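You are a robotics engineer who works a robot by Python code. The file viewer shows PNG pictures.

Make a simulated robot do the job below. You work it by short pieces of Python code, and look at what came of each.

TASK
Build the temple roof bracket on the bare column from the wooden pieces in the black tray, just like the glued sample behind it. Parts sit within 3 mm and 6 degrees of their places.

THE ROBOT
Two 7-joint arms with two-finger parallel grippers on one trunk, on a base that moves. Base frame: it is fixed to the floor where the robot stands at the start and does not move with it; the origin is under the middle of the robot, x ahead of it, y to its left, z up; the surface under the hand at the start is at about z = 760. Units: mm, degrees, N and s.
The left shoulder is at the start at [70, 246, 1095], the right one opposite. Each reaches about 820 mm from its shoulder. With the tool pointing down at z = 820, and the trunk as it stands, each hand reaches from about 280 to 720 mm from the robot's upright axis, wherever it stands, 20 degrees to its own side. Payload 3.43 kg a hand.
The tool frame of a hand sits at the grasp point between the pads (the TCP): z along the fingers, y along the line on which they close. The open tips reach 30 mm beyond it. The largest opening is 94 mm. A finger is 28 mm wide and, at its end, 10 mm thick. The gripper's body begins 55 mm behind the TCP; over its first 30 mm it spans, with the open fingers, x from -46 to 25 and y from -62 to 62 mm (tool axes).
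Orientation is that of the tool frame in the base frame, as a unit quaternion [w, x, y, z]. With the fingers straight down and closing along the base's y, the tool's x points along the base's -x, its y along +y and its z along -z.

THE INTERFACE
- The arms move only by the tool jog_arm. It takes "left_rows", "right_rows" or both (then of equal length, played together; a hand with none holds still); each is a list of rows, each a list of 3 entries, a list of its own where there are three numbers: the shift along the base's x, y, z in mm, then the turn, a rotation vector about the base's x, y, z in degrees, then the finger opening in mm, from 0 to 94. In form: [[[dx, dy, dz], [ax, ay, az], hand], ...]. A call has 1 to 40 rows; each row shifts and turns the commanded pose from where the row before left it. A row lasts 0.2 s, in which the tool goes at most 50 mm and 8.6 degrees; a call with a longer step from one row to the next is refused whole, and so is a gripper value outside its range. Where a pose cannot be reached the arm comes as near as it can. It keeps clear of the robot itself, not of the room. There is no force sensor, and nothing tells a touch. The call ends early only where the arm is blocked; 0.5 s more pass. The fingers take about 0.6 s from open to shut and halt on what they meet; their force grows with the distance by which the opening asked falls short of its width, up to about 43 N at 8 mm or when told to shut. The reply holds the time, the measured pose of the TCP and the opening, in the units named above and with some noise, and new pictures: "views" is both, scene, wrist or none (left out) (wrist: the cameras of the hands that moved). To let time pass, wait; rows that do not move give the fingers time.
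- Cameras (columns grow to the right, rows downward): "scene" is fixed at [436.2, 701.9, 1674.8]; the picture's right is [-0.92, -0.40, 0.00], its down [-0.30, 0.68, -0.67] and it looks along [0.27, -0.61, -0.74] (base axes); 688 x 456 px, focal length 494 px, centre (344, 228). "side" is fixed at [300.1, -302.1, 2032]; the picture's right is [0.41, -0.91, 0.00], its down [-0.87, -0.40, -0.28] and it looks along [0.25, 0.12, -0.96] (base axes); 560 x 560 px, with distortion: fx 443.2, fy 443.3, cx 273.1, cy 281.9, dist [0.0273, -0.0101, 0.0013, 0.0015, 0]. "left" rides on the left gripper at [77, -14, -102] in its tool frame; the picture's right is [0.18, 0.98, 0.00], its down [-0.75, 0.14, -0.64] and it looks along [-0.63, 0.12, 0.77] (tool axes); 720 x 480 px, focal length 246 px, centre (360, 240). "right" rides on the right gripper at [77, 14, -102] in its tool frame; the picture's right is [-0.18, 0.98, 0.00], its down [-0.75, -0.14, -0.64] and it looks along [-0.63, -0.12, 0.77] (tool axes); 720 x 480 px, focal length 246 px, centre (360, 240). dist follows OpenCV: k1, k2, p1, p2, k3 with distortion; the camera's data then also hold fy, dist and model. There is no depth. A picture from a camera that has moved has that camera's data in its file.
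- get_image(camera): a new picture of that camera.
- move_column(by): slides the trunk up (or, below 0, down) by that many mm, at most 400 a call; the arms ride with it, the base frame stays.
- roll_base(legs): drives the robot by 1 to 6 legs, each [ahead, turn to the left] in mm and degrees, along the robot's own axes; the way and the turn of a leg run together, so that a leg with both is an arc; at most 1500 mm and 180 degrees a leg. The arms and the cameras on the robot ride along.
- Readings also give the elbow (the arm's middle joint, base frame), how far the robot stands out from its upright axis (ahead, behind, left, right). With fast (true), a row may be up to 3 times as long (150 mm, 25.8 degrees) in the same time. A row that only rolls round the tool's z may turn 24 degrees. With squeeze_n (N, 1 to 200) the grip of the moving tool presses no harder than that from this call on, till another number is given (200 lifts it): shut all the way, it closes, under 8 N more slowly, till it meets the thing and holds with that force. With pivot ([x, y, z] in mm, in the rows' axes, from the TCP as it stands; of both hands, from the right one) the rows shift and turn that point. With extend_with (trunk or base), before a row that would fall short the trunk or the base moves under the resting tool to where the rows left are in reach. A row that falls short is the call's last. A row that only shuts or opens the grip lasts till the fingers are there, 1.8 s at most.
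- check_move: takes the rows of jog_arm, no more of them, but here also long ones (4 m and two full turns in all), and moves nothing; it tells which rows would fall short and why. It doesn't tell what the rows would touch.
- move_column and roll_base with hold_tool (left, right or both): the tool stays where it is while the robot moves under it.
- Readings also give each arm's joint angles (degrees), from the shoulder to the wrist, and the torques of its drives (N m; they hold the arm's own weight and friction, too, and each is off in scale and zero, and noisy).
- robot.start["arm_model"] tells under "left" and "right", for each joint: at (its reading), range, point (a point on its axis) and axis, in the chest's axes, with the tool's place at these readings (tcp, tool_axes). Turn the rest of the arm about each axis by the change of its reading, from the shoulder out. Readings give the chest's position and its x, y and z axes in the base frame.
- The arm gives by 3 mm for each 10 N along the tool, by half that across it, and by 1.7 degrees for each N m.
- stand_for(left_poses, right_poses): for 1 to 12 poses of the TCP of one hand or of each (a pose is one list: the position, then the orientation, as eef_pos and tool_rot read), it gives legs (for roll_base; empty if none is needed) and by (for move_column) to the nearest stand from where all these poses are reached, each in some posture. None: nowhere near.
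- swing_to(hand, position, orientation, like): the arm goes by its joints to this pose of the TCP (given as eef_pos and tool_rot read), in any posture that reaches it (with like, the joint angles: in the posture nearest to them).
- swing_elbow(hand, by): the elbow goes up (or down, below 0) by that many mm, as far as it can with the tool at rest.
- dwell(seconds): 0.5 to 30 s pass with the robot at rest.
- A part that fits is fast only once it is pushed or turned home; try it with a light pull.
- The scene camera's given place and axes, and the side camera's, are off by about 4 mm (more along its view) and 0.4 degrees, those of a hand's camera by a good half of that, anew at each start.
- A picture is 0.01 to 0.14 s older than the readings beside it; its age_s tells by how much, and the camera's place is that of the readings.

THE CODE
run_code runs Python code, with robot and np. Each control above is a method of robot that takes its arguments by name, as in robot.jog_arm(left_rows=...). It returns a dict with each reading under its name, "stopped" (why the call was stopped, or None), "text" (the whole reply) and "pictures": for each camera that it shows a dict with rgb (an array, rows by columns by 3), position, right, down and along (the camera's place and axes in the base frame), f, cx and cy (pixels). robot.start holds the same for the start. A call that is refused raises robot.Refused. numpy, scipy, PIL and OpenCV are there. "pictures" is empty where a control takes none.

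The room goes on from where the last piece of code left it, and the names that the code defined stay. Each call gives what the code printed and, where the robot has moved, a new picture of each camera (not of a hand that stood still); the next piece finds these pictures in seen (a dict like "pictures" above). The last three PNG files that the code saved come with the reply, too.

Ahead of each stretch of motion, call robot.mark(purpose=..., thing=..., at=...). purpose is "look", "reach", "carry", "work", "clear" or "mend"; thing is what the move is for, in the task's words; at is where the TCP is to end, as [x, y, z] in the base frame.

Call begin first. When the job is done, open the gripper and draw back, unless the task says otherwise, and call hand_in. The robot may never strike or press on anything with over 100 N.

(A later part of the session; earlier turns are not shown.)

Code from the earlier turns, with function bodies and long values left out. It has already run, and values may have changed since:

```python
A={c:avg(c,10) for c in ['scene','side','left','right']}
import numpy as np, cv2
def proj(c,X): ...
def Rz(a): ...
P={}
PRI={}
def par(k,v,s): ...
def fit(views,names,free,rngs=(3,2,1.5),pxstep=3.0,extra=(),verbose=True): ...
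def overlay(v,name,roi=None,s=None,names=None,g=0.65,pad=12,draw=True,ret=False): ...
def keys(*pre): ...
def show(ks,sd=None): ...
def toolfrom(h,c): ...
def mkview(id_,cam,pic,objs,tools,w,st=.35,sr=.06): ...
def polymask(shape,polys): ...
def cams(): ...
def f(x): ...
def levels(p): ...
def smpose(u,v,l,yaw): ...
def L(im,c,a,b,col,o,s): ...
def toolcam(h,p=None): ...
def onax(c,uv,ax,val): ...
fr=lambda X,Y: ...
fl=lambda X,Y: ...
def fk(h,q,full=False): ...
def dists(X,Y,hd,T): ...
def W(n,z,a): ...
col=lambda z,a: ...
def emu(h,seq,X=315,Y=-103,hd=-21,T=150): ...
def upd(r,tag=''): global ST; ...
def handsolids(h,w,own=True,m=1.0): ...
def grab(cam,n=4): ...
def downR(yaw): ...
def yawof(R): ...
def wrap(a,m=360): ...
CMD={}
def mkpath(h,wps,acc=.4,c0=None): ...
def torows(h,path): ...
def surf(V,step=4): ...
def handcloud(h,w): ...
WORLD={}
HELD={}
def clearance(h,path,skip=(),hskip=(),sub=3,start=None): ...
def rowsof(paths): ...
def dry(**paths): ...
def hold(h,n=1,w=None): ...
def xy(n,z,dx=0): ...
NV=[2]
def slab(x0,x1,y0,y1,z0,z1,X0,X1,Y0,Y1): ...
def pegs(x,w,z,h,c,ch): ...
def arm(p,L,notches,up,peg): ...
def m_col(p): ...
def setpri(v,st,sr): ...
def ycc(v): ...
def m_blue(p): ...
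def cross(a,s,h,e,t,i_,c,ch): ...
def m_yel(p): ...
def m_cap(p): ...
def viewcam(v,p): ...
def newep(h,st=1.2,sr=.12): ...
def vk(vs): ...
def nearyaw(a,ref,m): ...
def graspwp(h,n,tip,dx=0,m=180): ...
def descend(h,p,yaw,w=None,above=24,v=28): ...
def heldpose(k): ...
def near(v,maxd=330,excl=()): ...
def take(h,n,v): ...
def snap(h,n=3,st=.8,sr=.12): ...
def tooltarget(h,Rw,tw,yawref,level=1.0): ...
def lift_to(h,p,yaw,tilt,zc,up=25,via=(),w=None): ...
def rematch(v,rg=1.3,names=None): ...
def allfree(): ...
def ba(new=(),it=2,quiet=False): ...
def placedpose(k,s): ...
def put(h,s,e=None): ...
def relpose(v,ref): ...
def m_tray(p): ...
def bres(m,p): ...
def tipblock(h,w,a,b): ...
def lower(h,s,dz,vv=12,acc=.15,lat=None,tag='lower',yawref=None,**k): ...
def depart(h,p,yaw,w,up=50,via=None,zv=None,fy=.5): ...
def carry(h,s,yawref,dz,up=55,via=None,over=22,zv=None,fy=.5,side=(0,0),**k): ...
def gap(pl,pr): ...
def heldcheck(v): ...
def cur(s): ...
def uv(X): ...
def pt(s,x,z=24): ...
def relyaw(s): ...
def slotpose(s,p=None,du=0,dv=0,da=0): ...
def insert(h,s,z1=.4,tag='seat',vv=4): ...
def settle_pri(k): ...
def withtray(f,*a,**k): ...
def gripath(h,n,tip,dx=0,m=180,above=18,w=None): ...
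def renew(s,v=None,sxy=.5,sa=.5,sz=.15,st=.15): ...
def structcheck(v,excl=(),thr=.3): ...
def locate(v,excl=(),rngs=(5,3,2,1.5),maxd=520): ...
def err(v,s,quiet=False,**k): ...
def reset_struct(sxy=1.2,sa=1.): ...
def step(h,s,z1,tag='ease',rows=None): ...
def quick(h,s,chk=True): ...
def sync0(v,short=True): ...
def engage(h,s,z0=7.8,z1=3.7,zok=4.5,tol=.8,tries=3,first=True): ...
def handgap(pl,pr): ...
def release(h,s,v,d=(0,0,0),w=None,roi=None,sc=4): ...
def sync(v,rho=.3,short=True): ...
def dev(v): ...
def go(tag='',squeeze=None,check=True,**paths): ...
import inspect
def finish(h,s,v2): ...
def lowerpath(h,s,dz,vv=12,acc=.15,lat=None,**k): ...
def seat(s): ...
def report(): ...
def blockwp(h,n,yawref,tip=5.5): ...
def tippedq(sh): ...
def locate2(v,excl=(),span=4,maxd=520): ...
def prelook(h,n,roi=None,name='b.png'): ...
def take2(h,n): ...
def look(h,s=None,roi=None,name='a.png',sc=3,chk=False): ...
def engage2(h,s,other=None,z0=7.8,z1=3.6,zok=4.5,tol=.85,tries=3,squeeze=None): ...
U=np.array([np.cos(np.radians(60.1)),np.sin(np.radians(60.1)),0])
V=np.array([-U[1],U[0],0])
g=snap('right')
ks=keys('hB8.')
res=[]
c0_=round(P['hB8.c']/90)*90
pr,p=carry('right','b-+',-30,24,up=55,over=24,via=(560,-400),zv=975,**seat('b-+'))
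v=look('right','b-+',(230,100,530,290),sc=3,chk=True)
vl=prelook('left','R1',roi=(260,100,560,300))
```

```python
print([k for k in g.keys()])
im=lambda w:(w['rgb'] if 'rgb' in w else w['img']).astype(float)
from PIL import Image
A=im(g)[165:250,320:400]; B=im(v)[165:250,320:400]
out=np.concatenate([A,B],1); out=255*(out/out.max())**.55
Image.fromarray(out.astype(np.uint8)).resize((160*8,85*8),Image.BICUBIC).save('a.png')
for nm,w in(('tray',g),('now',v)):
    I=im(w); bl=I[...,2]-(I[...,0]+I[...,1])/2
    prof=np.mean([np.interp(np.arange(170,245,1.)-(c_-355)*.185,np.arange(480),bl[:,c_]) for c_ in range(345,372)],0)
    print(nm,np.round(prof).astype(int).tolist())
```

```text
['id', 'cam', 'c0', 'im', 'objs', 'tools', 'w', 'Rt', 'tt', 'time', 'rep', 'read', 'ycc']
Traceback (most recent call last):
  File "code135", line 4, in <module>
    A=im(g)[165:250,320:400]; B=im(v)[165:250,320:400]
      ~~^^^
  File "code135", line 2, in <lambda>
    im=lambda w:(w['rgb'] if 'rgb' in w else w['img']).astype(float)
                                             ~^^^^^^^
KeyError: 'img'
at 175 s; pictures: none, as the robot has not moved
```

```python
im_=lambda w:np.asarray(w['im']).astype(float)
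print(im_(g).shape,im_(g).max())
A=im_(g)[165:250,320:400]; B=im_(v)[165:250,320:400]
out=np.concatenate([A,B],1); out=255*(out/out.max())**.55
Image.fromarray(out.astype(np.uint8)).resize((160*8,85*8),Image.BICUBIC).save('a.png')
for nm,w in(('tray',g),('now',v)):
    I=im_(w); bl=I[...,2]-(I[...,0]+I[...,1])/2
    prof=np.mean([np.interp(np.arange(170,245,1.)-(c_-355)*.185,np.arange(480),bl[:,c_]) for c_ in range(345,372)],0)
    print(nm,np.round(prof/prof.max()*30).astype(int).tolist())
```

```text
(480, 720, 3) 168.3333282470703
tray [0, 0, 0, 0, 0, 0, 1, 3, 7, 12, 16, 17, 19, 20, 22, 22, 21, 21, 22, 24, 26, 28, 29, 30, 30, 28, 27, 27, 27, 26, 24, 20, 15, 12, 11, 11, 11, 11, 10, 10, 10, 9, 9, 8, 8, 7, 6, 6, 5, 5, 5, 5, 5, 6, 7, 7, 8, 9, 10, 11, 13, 15, 15, 16, 14, 12, 7, 3, 1, 1, 1, 1, 1, 1, 1]
now [-3, -3, -2, -2, -3, -3, -2, 2, 9, 17, 24, 27, 28, 29, 30, 30, 29, 28, 28, 28, 28, 28, 28, 27, 26, 22, 19, 18, 18, 18, 18, 17, 14, 12, 11, 11, 11, 11, 11, 11, 11, 12, 12, 12, 12, 11, 11, 11, 10, 9, 8, 7, 6, 7, 8, 9, 11, 13, 14, 16, 19, 20, 21, 21, 20, 15, 8, 2, -1, -2, -2, -2, -2, -2, -2]
at 175 s; pictures: a.png
```

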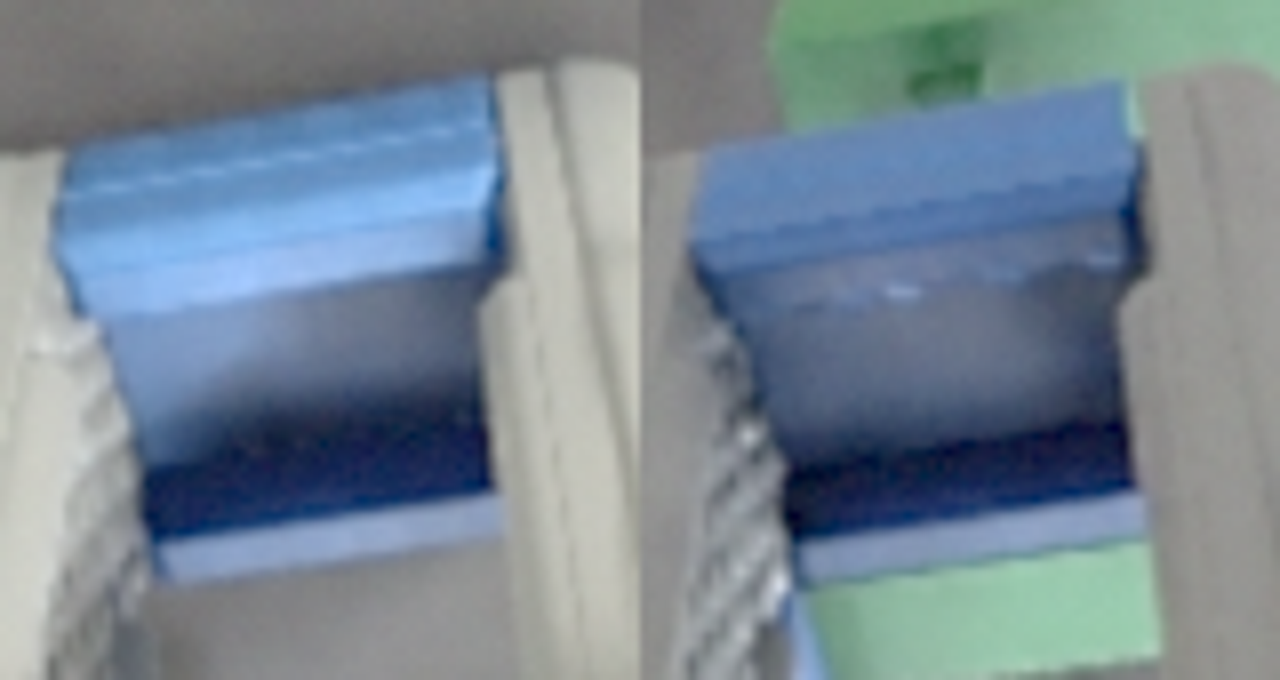

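```python
print(np.round([P[k] for k in keys('hB8.')],2))
v,ok=engage2('right','b-+',tol=1.05,tries=2); print(ok)
if ok:
    try: v=release('right','b-+',v)
    except RuntimeError as e: print(e)
```

```text
[ -0.17  -0.06  35.66  -0.03  -0.15 -89.64]
# lower right t=176.2 read-cmd [-0.72 -0.86  1.08] w 29.9
v129right n 1441 res 0.22 offset [ 0.37 -0.05  1.5  -0.31  0.17  0.13] sd 0.06
dev [ 0.37 -0.05  1.5 ]
>>> part - seat b-+ [-0.07 -0.35  9.3 ] rot [-0.01  0.35  0.13]
step [-0.14  0.04 -4.87]
# ease right t=177.2 read-cmd [-1.62 -0.66  0.48] w 29.9
v130right n 1440 res 0.24 offset [-0.45 -0.44 -0.29  0.36 -0.09  0.13] sd 0.05
dev [-0.3  -0.45  0.26]
structure: checked 7 shifted none
>>> part - seat b-+ [-0.39  0.24  3.31] rot [ 0.1  -0.35  0.13]
True
# open right t=177.8 read-cmd [-1.22 -0.66  0.18] w 38.7
v131right n 1429 res 0.25 offset [-0.01 -0.38 -0.68  0.35 -0.09  0.12] sd 0.05
v131right n 503 of 553 med 0.22 | 
FREE FIT [ 0.05  0.26  0.14 -1.32  0.27 -0.66]
structure: checked 9 shifted {'b1-': array([ 0.14,  0.75, -0.03, -0.08,  0.  , -0.07])}
PLACED b-+ [ 0.15  0.46  0.04 -0.07 -0.01 -0.63]
at 178 s; pictures: scene, right, side
```

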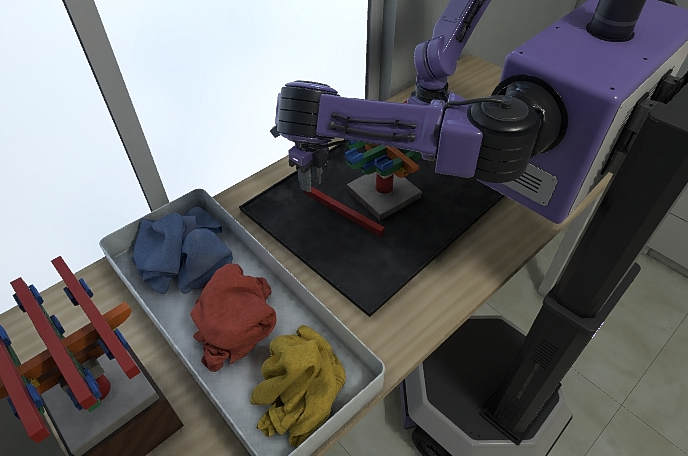

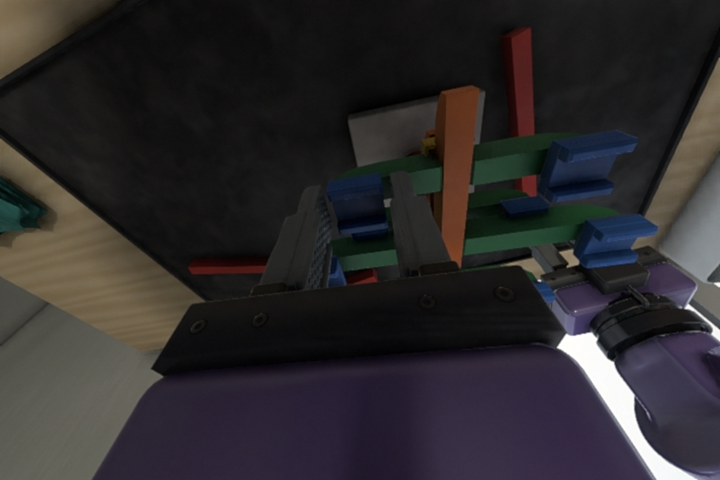

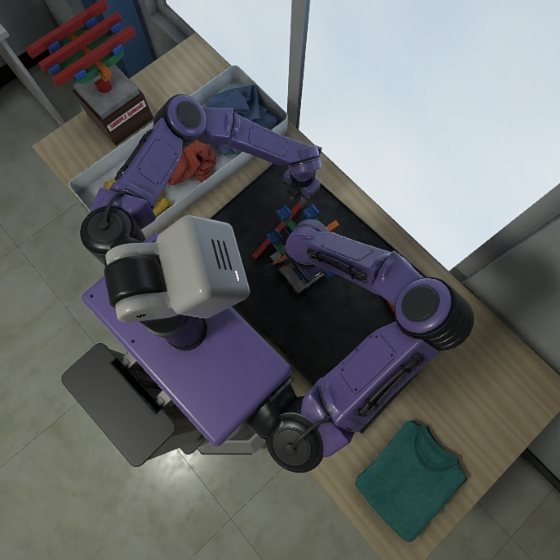

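```python
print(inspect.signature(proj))
cam,_,_=viewcam(v,P); _,Rl,tl=viewcam(vl,P)
from PIL import ImageDraw
I=np.asarray(v['im']); img=Image.fromarray((255*(I/255.)**.6).astype(np.uint8)).crop((480,200,720,480)).resize((960,1120),Image.BICUBIC); D=ImageDraw.Draw(img)
th=np.radians(np.arange(0,360,4))
for z,rad,colr in ((-120,62,'yellow'),(-155,62,'red'),(-155,45,'cyan'),(-190,62,'lime')):
    X=np.c_[rad*np.cos(th),rad*np.sin(th),np.full(len(th),z)]@Rl.T+tl
    q=proj(cam,X); q=q[0] if isinstance(q,tuple) else q
    for a in q: D.ellipse([(a[0]-480)*4-2,(a[1]-200)*4-2,(a[0]-480)*4+2,(a[1]-200)*4+2],fill=colr)
img.resize((720,840)).save('a.png')
pl,pg,cl=gripath('left','R1',4.5,dx=-97,w=29); print(pg)
```

```text
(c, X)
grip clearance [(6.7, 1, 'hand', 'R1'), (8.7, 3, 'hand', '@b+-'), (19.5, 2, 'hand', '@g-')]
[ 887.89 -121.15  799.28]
at 178 s; pictures: a.png
```

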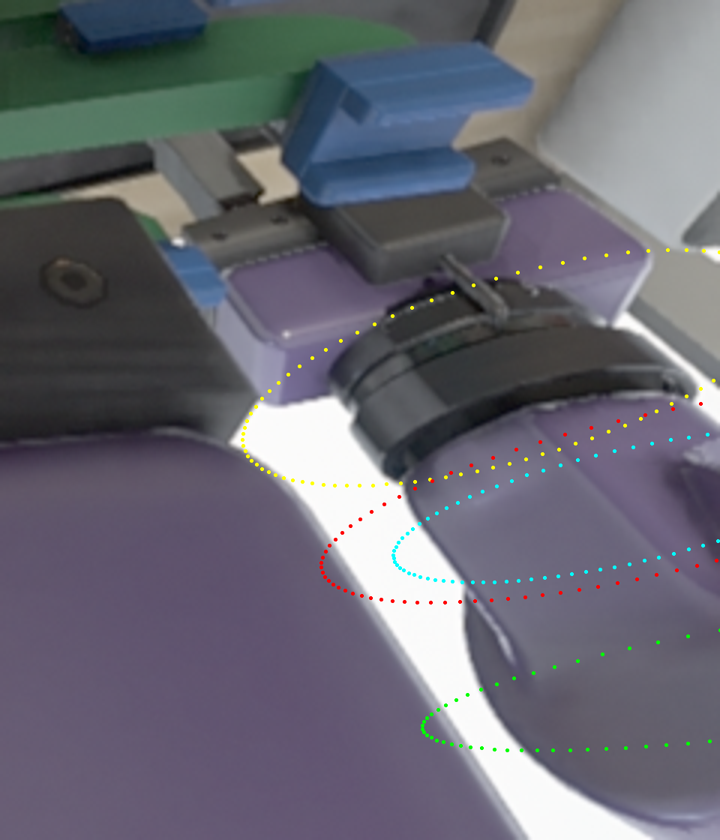

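```python
pb=np.array([P['R2.x'],P['R2.y'],P['trayz']+34.5]); yb=nearyaw(P['R2.yaw'],50,180)
pr=depart('right',pb+[0,0,36],yb,29,up=45,via=(655,-365),zv=1012)
cl=withtray(clearance,'right',pr); print(len(pr),pb,yb,cl,min(handgap(pl,pr)))
assert all(c[0]>17 for c in cl if c[1]>1)
robot.mark(purpose='reach',thing='red beam',at=np.round(pg).tolist())
r=go('grip',squeeze=40,left=pl,right=pr)
g=take2('left','R1')
vr=prelook('right','R2',roi=(200,0,560,290))
```

```text
15 [ 704.57 -487.98  799.28] 50.50269839208758 [(2.8, 0, 'hand', '@b-+'), (10.2, 0, 'hand', '@g+'), (17.8, 7, 'hand', '@b-0'), (18.8, 14, 'hand', 'R2'), (21.4, 0, 'hand', '@ol')] 154
# grip left t=181.4 read-cmd [-0.39  0.35  2.32] w 14.9 q [83, 26, 55, 71, 81, 61, 34]
# grip right t=181.4 read-cmd [-2.07 -1.82  1.02] w 29.7 q [91, 39, 52, 89, -72, -62, -5]
v132left inliers [102, 102, 95, 92, 90, 88, 87, 84, 77] offset [-1.03 -0.37  1.39  0.14 -0.06  0.07] sd 0.31
v132left n 106 res 0.09 offset [-1.07 -0.44  1.43  0.15 -0.06  0.07] sd 0.33
as it lay, in tool frame [-96.1   -0.72  35.89] yaw -0.07321985663560326
v132left n 35 of 46 med 0.30 | 
hR1.x=-96.78(0.32)  hR1.y=-0.17(0.35)  hR1.z=35.96(0.25)  hR1.a=-0.09(0.36)  hR1.b=-0.21(0.23)  hR1.c=-180.10(0.17)
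held found 0.76 res 0.30
CHECK HELD FIT
v133right inliers [345, 345, 344, 344, 342, 342, 255, 98, 74] offset [-2.12 -0.75  0.51  0.01  0.14  0.05] sd 0.09
R2 moved by [-2.65 -3.27 -0.08] resid 0.14 found 0.68
Traceback (most recent call last):
  File "code139", line 8, in <module>
    vr=prelook('right','R2',roi=(200,0,560,290))
  File "code112", line 20, in prelook
    overlay(v,name,(150,0,570,290),3,g=.55); raise RuntimeError('piece not as mapped')
                                             ^^^^^^^^^^^^^^^^^^^^^^^^^^^^^^^^^^^^^^^^^
RuntimeError: piece not as mapped
at 181 s; pictures: scene, right, left, side, a.png, b.png
```

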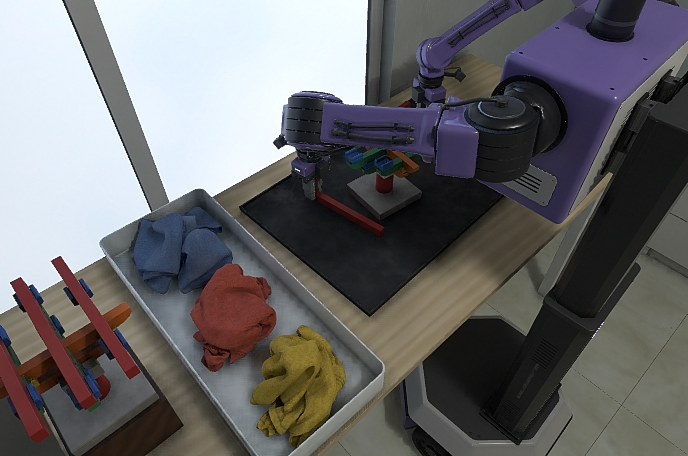

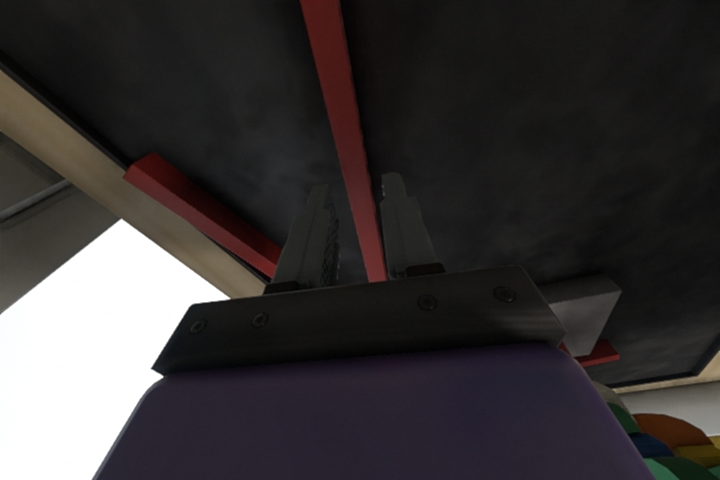

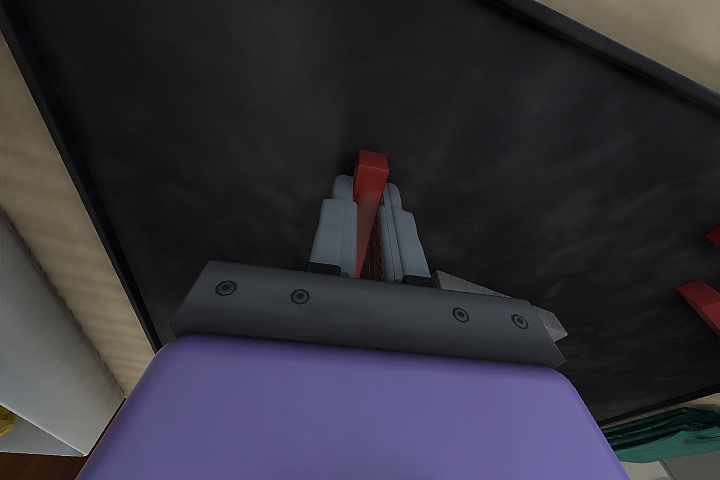

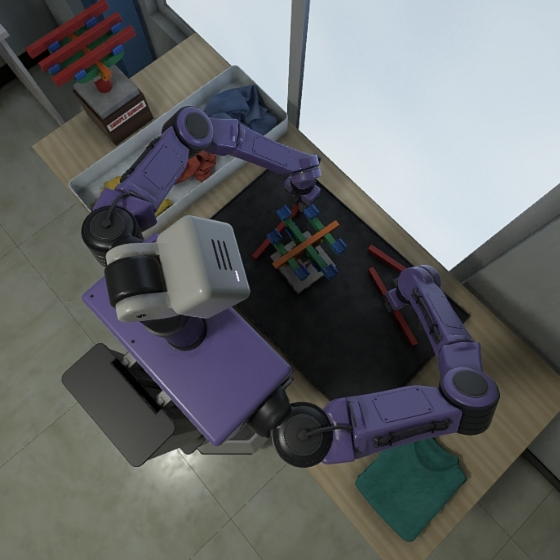

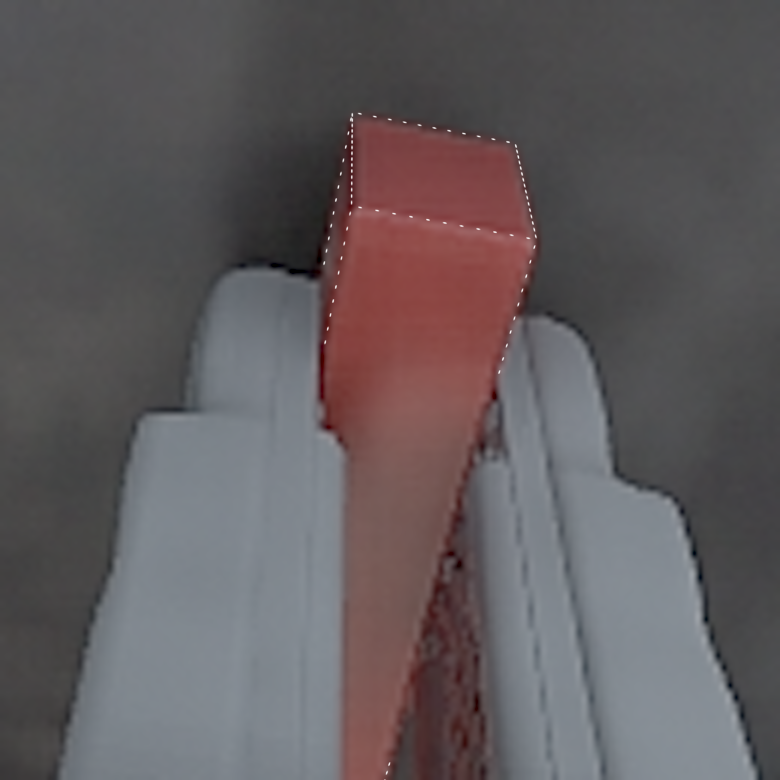

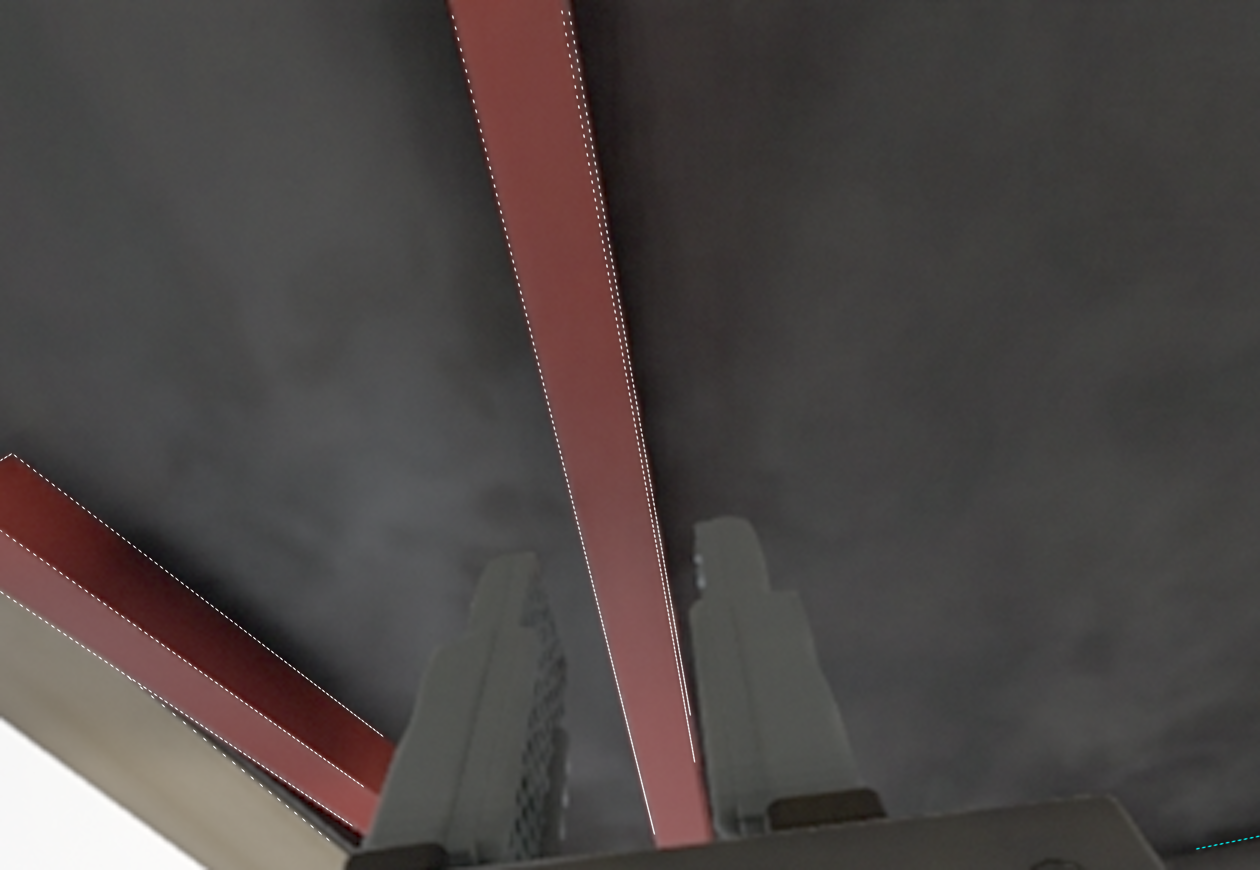

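```python
rematch(g,1.5,['hR1']); 
vr=snap('right'); locate2(vr); ba([vr],quiet=True); print(dev(vr),[round(P['R2.'+a],2) for a in('x','y','yaw')],np.round([P[k] for k in keys('hR1.')],2)); sync(vr,.25,short=False)
print(seat('r-'))
p,yaw,tilt=tooltarget('left',*slotpose('r-',**seat('r-')),240); c=CMD['left']; print(p,yaw,tilt)
pl=mkpath('left',[dict(p=c['p']+[0,0,25]+3*U,r=10,v=18),dict(p=c['p']+[0,0,105]+30*U,r=30),dict(p=c['p']+[0,0,222]+28*U,r=25),dict(p=p+[0,0,46],yaw=yaw,tilt=tilt,r=14),dict(p=p+[0,0,24],v=12)],acc=.25)
print(len(pl),withtray(clearance,'left',pl)); print([ (np.round(a['p']).astype(int).tolist(),round(a['yaw'])) for a in pl])
pr,pg,cl=gripath('right','R2',4.5,w=29); print(min(handgap(pl,pr)))
print(robot.check_move(**rowsof(dict(left=pl,right=pr)))['text'])
```

```text
v134right inliers [346, 345, 345, 345, 344, 342, 244, 87, 76] offset [-2.12 -0.76  0.51  0.01  0.15  0.05] sd 0.09
[-2.07 -0.71  0.44] [np.float64(704.58), np.float64(-487.97), np.float64(50.5)] [ -97.     -0.34   35.8    -0.06   -0.46 -180.23]
{'du': np.float64(0.0), 'dv': np.float64(-0.2595920557894004), 'da': np.float64(-0.36051589583955845)}
[ 821.75 -148.3   981.34] 240.06682225830878 [ 0.37 -0.28  0.  ]
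19 [(9.2, 0, 'hand', '@b+-'), (10.4, 6, 'part', '@b+0'), (16.1, 18, 'part', '@b--'), (16.2, 18, 'part', '@b+-'), (19.6, 0, 'hand', '@g-'), (22.4, 6, 'part', '@gl')]
[([888, -121, 804], 165), ([889, -119, 820], 165), ([893, -113, 844], 165), ([898, -103, 878], 165), ([902, -96, 921], 165), ([902, -96, 964], 165), ([901, -97, 1007], 166), ([892, -103, 1019], 174), ([884, -108, 1022], 182), ([876, -114, 1023], 189), ([868, -119, 1024], 197), ([859, -124, 1024], 205), ([851, -129, 1025], 213), ([843, -135, 1026], 220), ([835, -140, 1026], 228), ([828, -144, 1026], 234), ([823, -147, 1022], 238), ([822, -148, 1011], 240), ([822, -148, 1005], 240)]
grip clearance [(7.8, 1, 'hand', 'R2')]
82
every row is in reach
at 181 s; pictures: scene, side
```

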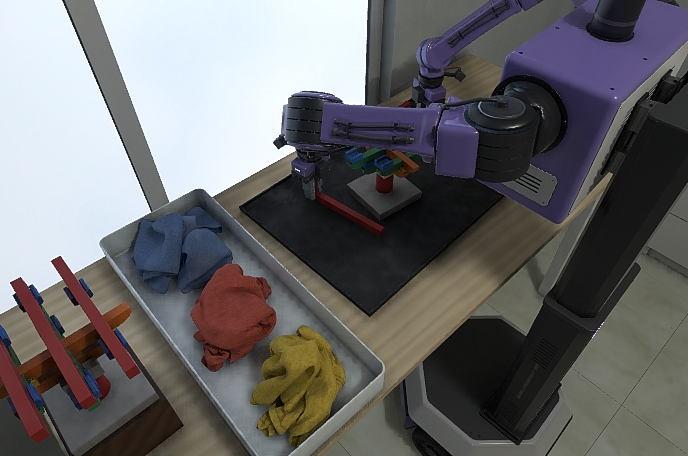

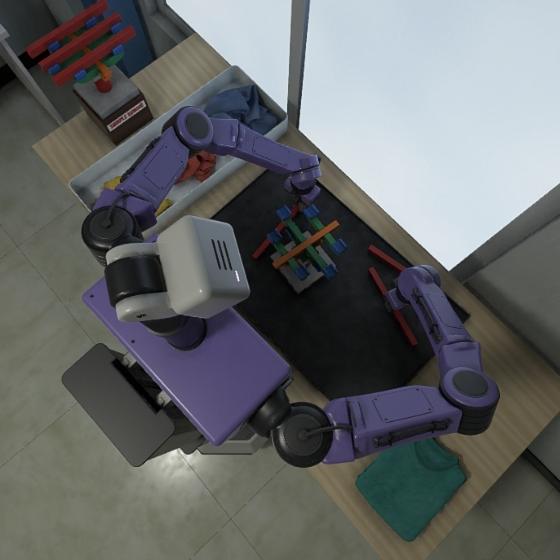

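```python
print(PRI['hR1.b'],PRI['hR1.c'],PRI['hR1.y'])
PRI['hR1.b']=(PRI['hR1.b'][0],.08); PRI['hR1.c']=(-180,.12); PRI['hR1.y']=(0,.3); ba([],it=1,quiet=True); print(np.round([P[k] for k in keys('hR1.')],2))
p,yaw,tilt=tooltarget('left',*slotpose('r-',**seat('r-')),240)
pl=mkpath('left',[dict(p=c['p']+[0,0,25]+4*U,r=10,v=18),dict(p=c['p']+[0,0,100]+40*U,r=30),dict(p=c['p']+[0,0,226]+38*U,r=25),dict(p=p+[0,0,48],yaw=yaw,tilt=tilt,r=14),dict(p=p+[0,0,26],v=12)],acc=.25)
cl=withtray(clearance,'left',pl); print(len(pl),cl); assert all(c_[0]>16 for c_ in cl if c_[1]>1)
robot.mark(purpose='carry',thing='red beam',at=np.round(p).tolist())
r=go('carry',squeeze=40,left=pl,right=pr)
g2=snap('right'); locate2(g2,excl=['R2'],span=2.5); take('right','R2',g2)
v=snap('left'); locate2(v,span=3); heldcheck(v); v['serr']=err(v,'r-',**seat('r-')); overlay(v,'a.png',(200,60,560,290),3,g=.55)
```

```text
(-0.024155322333722, 0.25) (-180.0, 0.6) (0.0, 0.6)
[ -96.54   -0.14   35.67    0.03   -0.11 -180.06]
19 [(9.3, 0, 'hand', '@b+-'), (18.1, 18, 'part', '@b--'), (18.2, 18, 'part', '@b+-'), (18.5, 5, 'part', '@b+0'), (19.6, 0, 'hand', '@g-'), (24.1, 0, 'part', 'COL')]
# carry left t=185.7 read-cmd [ 0.45 -0.02  1.02] w 14.9 q [109, 36, 60, 102, 78, 82, 117]
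# carry right t=185.7 read-cmd [ 0.12 -1.63  0.54] w 15.1 q [85, 36, 53, 83, -74, -58, -7]
v135right inliers [162, 162, 162, 161, 160, 154, 153, 153, 151] offset [-0.38 -1.1  -0.19  0.05  0.1  -0.11] sd 0.33
v135right n 170 res 0.16 offset [-0.39 -1.09 -0.19  0.05  0.09 -0.11] sd 0.33
as it lay, in tool frame [-1.1   0.32 34.35] yaw 0.10712412044815522
v135right n 83 of 124 med 0.12 | 
hR2.x=-1.10(1.50)  hR2.y=-0.16(0.16)  hR2.z=34.42(0.24)  hR2.a=0.03(0.39)  hR2.b=-0.08(0.24)  hR2.c=-0.11(0.08)
v136left inliers [1029, 880, 841, 783, 704, 658, 647, 625, 600] offset [ 1.06  0.64  0.55 -0.27 -0.03 -0.14] sd 0.09
held change [-0.47 -0.24 -0.03  0.06 -0.29 -0.16] sd [0.34 0.3  0.48 0.35 0.35 0.15]
>>> part - seat r- [ 0.95 -0.46 26.92] rot [-0.16  0.22 -0.14]
at 186 s; pictures: scene, right, left, side, a.png
```

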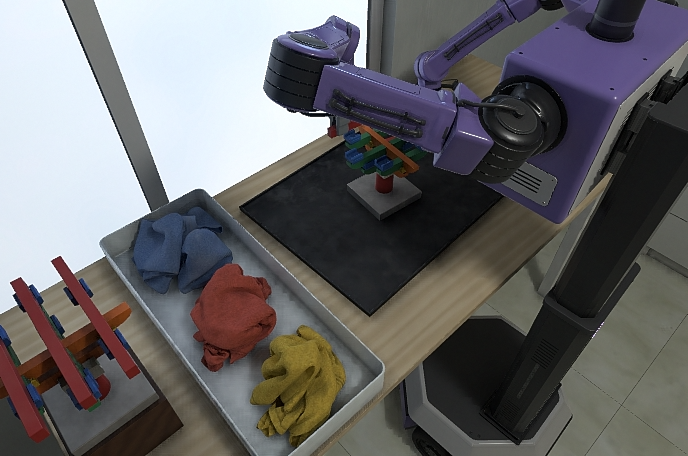

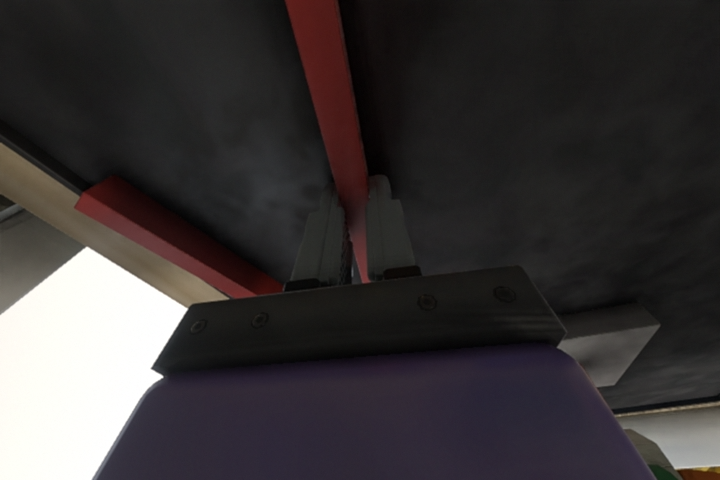

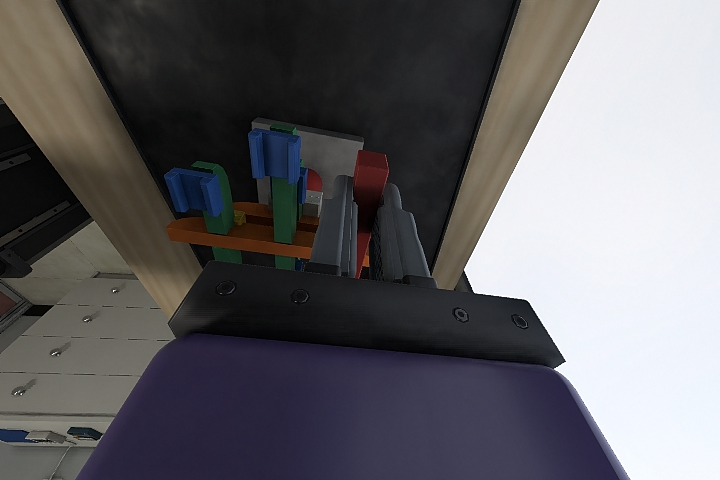

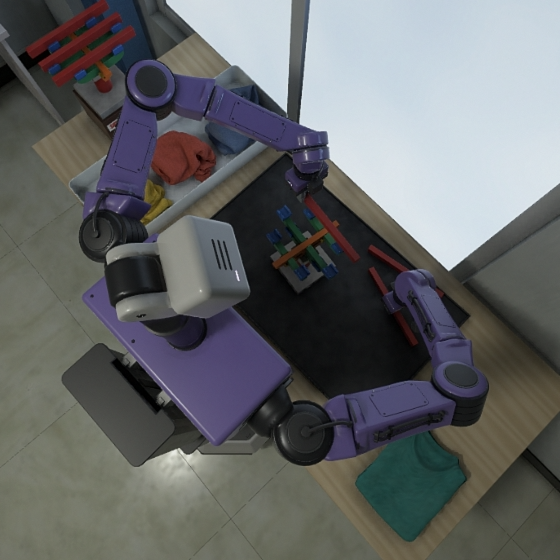

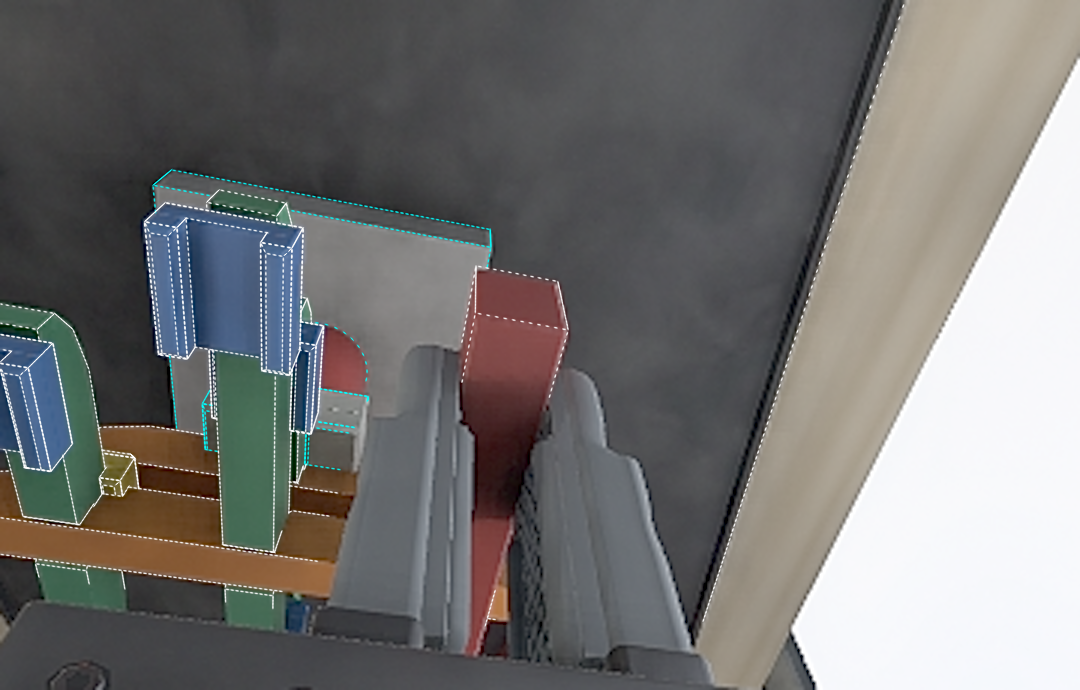

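```python
def sidecheck(v,h='left',roi=(265,180,385,290),cam='side'):
    _,Rt,tt=viewcam(v,P); R_,t_=HELD[h]['pose'](P); Rw=Rt@R_; tw=tt+Rt@t_
    if Rw[2,2]<0: print('flip?')
    for a in 'xyc': par('tmp.'+a,0,3)
    o=dict(name='tmp',kind='beam',pose=lambda p:(Rz(p['tmp.c'])@Rw,tw+U*p['tmp.x']+V*p['tmp.y']))
    pic=grab(cam,12); NV[0]+=1
    w=mkview('v%d%s'%(NV[0],cam),cam,pic,list(WORLD.values())+[o],v['tools'],v['w'])
    ks=[cam+'.a',cam+'.b']; p0={k:P[k] for k in ks}
    names=[x['name'] for x in WORLD.values() if x['name'][0]=='@']
    fit([w],names,ks,rngs=(1.5,1.2),pxstep=1.)
    print('cam turn',np.array([P[k]-p0[k] for k in ks]))
    sd,_=fit([w],['tmp'],keys('tmp.'),rngs=(2,1.5,1.2),pxstep=1.); show(keys('tmp.'),sd)
    overlay(w,'b.png',roi,8,g=.6); P.update(p0)
    for a in 'xyc': P.pop('tmp.'+a); PRI.pop('tmp.'+a)
sidecheck(v)
```

```text
v137side n 1812 of 2582 med 0.26 | 
cam turn [ 0.01 -0.  ]
v137side n 163 of 266 med 0.13 | 
tmp.x=0.09(1.39)  tmp.y=-0.77(0.18)  tmp.c=-0.06(0.16)
at 186 s; pictures: b.png
```

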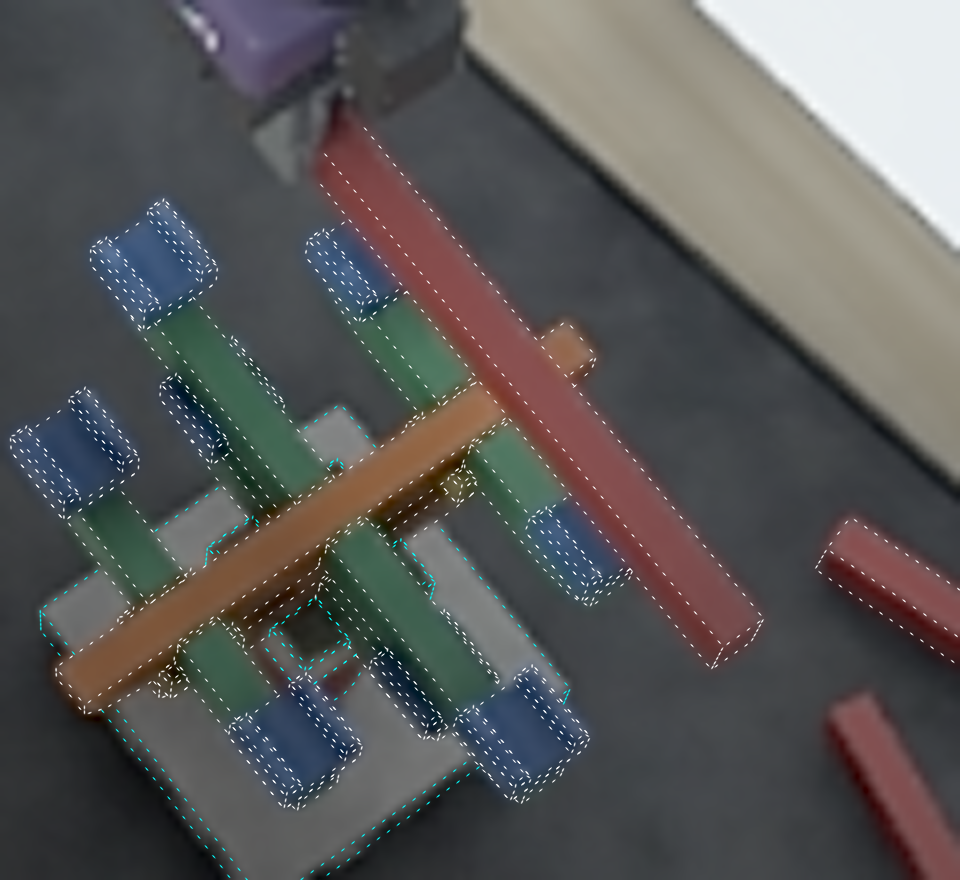

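```python
PRI['hR2.x']=(P['hR2.x'],.4); ba([g2],quiet=True); sync(g2,0)
sh=structcheck(v)
for q in sh: renew(q,v)
ba([v],quiet=True); sync(v,0,short=False); print(seat('r-'),np.round([P[k] for k in keys('hR1.')],2))
go('lower',left=lowerpath('left','r-',10.2,**seat('r-'))); v=quick('left','r-'); sidecheck(v)
```

```text
structure: checked 8 shifted {'b1+': array([ 0.31, -0.07, -0.02,  0.01, -0.  ,  0.15])}
{'du': np.float64(0.0), 'dv': np.float64(-0.25708621228127837), 'da': np.float64(-0.35871262124996317)} [ -96.65   -0.12   35.8    -0.08   -0.09 -180.06]
# lower left t=186.7 read-cmd [ 0.68 -0.06  0.17] w 14.9
v138left n 1110 res 0.17 offset [ 0.69  0.71 -0.37 -0.15 -0.01 -0.15] sd 0.08
dev [ 0.69  0.71 -0.37]
structure: checked 8 shifted none
>>> part - seat r- [ 0.88 -0.04 10.05] rot [-0.08  0.13 -0.15]
v139side n 1753 of 2556 med 0.25 | 
cam turn [ 0.01 -0.  ]
v139side n 169 of 263 med 0.13 | 
tmp.x=0.27(1.37)  tmp.y=-0.70(0.16)  tmp.c=0.07(0.14)
at 187 s; pictures: scene, left, side, b.png
```

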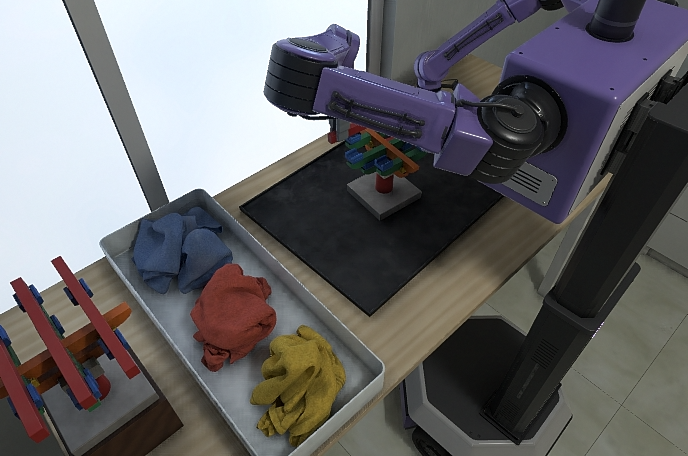

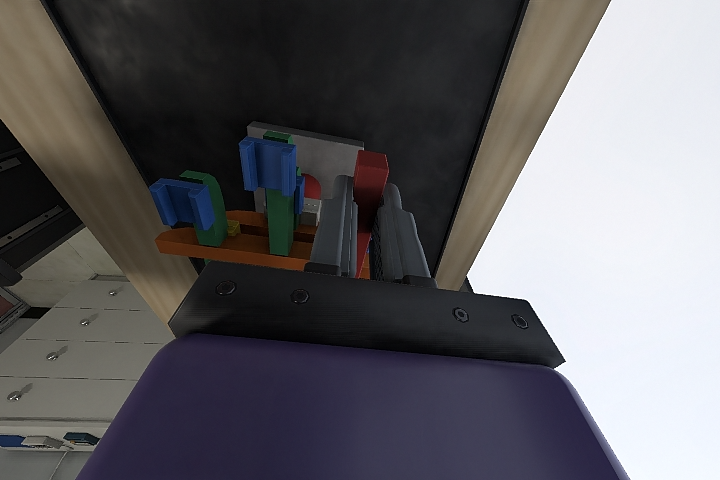

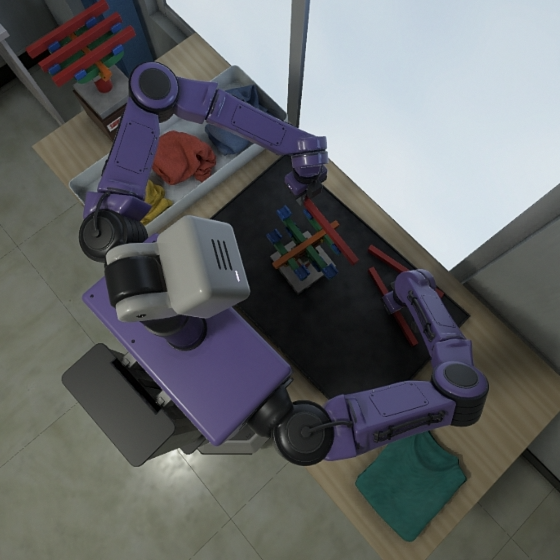

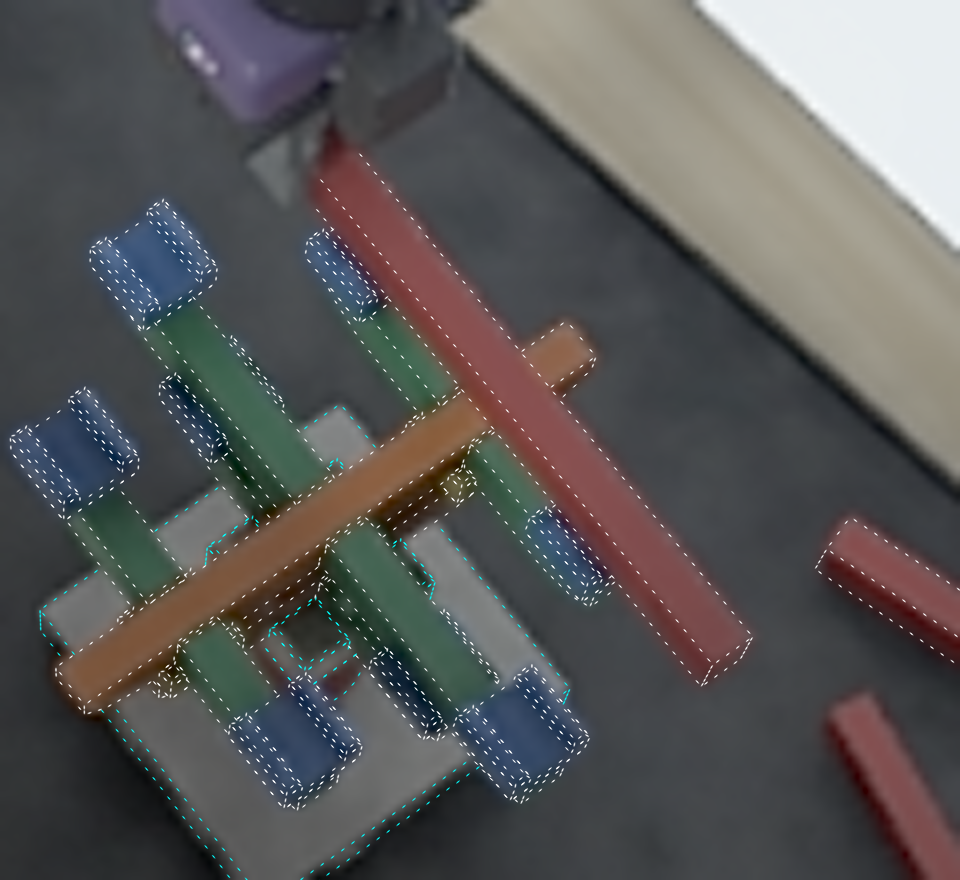

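```python
sync(v,.5)
step('left','r-',5.0,rows=4); v=quick('left','r-'); print(v['shift']); heldcheck(v)
```

```text
step [-0.38 -0.39 -4.98]
# ease left t=187.8 read-cmd [ 0.48 -0.16  1.27] w 14.9
v140left n 1117 res 0.15 offset [-0.08 -0.14  0.16 -0.16 -0.03 -0.16] sd 0.08
dev [0.23 0.19 0.01]
structure: checked 8 shifted {'cap': array([-0.2 , -0.39, -0.  ,  0.02, -0.05, -0.23]), 'b++': array([ 0.05,  0.02, -0.  ,  0.1 ,  0.08,  0.46])}
>>> part - seat r- [-0.24  0.21  5.37] rot [-0.11  0.13 -0.16]
{'cap': array([-0.2 , -0.39, -0.  ,  0.02, -0.05, -0.23]), 'b++': array([ 0.05,  0.02, -0.  ,  0.1 ,  0.08,  0.46])}
held change [-0.38 -0.31  0.02  0.18 -0.28 -0.19] sd [0.34 0.33 0.48 0.35 0.34 0.16]
at 188 s; pictures: scene, left, side
```

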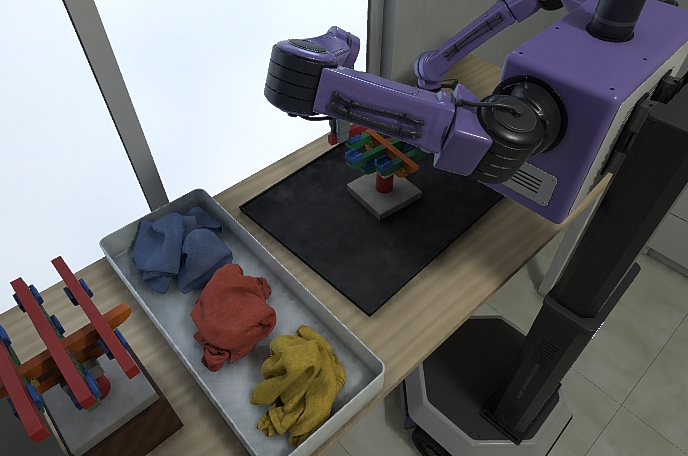

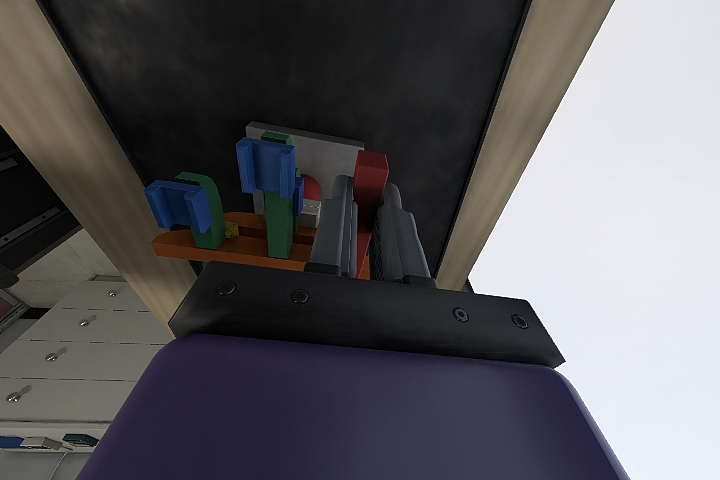

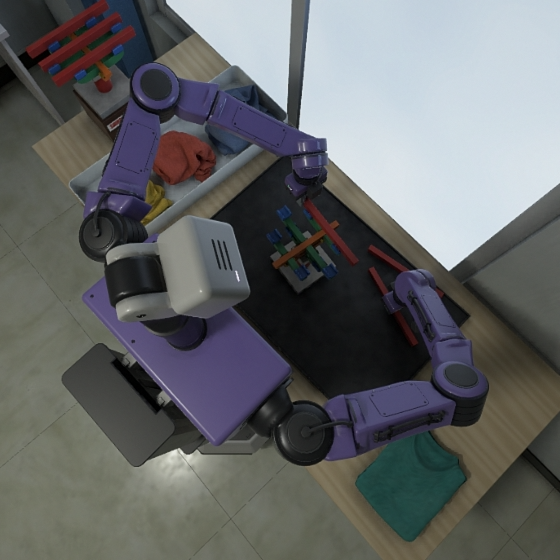

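```python
sync(v,.35)
step('left','r-',0.7,rows=3); v=quick('left','r-'); print(v['shift'])
```

```text
step [ 0.2   0.26 -4.45]
# ease left t=189.1 read-cmd [-1.32  0.04  2.47] w 14.9
v141left n 1074 res 0.17 offset [-0.75  0.02  0.04 -0.17 -0.02 -0.15] sd 0.08
dev [-0.69  0.09  0.04]
structure: checked 8 shifted {'b++': array([0.04, 0.02, 0.01, 0.11, 0.1 , 0.48])}
>>> part - seat r- [-0.44  0.85  0.97] rot [-0.11  0.14 -0.15]
{'b++': array([0.04, 0.02, 0.01, 0.11, 0.1 , 0.48])}
at 189 s; pictures: scene, left, side
```

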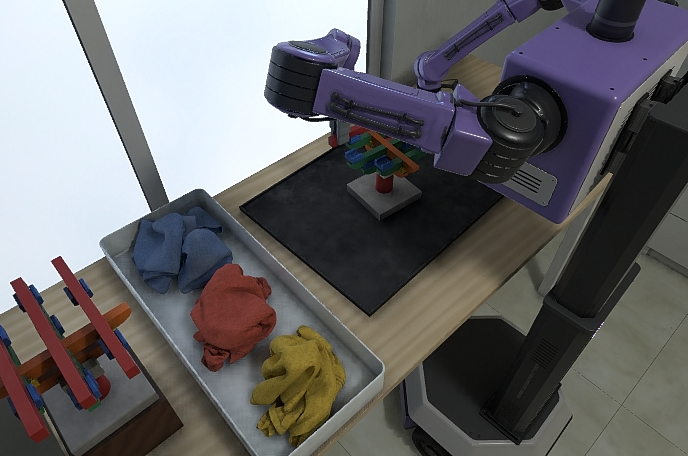

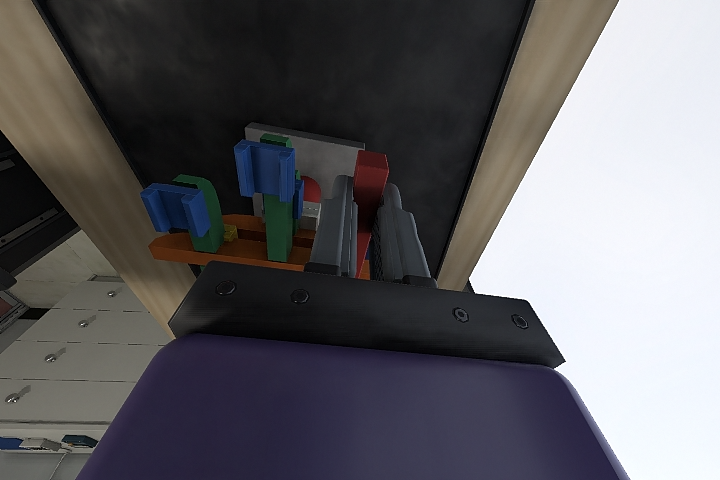

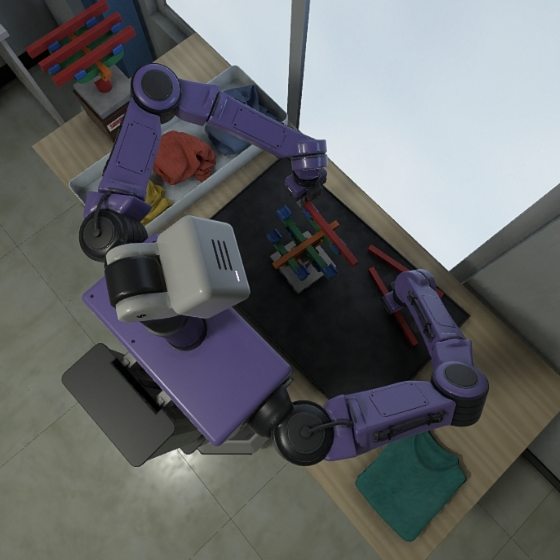

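```python
try: v=release('left','r-',v,w=26)
except RuntimeError as e: print(e)
report()
```

```text
# open left t=189.7 read-cmd [-1.22  0.04  2.27] w 25.6
v142left n 1114 res 0.19 offset [-0.6   0.08 -0.11 -0.17 -0.02  0.34] sd 0.07
v142left n 112 of 156 med 0.18 | 
FREE FIT [-0.35  0.04  0.07 -0.29  0.63 -0.35]
structure: checked 8 shifted {'b+-': array([-0.08,  0.51, -0.  , -0.04,  0.02, -0.01])}
PLACED r- [ 0.14  0.24 -0.02  0.02  0.06 -0.33]
cap  du,dv [-0.2 -0.4] z,a,b [-0.06 -0.03 -0.12] yaw -0.25
g1   du,dv [-0.06 -0.58] z,a,b [ 0.09 -0.24 -0.06] yaw 0.03
o1   du,dv [-0.12 -0.67] z,a,b [0.12 0.27 0.06] yaw -0.54
b1+  du,dv [ 0.23 -1.1 ] z,a,b [-0.02 -0.03  0.2 ] yaw -0.72
b1-  du,dv [-0.5   0.47] z,a,b [-0.17 -0.24 -0.07] yaw -0.38
y+   du,dv [ 0.73 -0.06] z,a,b [-0.06 -0.03 -0.  ] yaw -0.40
y-   du,dv [-0.46 -0.12] z,a,b [0.02 0.13 0.1 ] yaw -0.42
gl   du,dv [-0.19 -0.22] z,a,b [ 0.14 -0.75  0.07] yaw -0.47
g+   du,dv [0.59 0.12] z,a,b [ 0.18 -0.44  0.24] yaw -0.51
g-   du,dv [-0.13 -0.25] z,a,b [-0.03 -0.13  0.37] yaw -0.60
ol   du,dv [0.2  0.25] z,a,b [-0.    0.24  0.12] yaw -0.45
b+0  du,dv [ 0.27 -0.97] z,a,b [ 0.11  0.17 -0.01] yaw -0.10
b-0  du,dv [-0.19  0.41] z,a,b [-0.05  0.07 -0.01] yaw -0.44
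b++  du,dv [ 1.35 -0.32] z,a,b [-0.11  0.14  0.16] yaw -0.46
b-+  du,dv [0.14 0.48] z,a,b [ 0.04 -0.07 -0.01] yaw -0.64
b+-  du,dv [ 0.14 -0.9 ] z,a,b [-0.18  0.01 -0.02] yaw -0.59
b--  du,dv [-0.63  0.11] z,a,b [-0.07  0.    0.02] yaw -0.90
r-   du,dv [0.16 0.23] z,a,b [-0.02  0.02  0.06] yaw -0.33
at 190 s; pictures: scene, left, side
```

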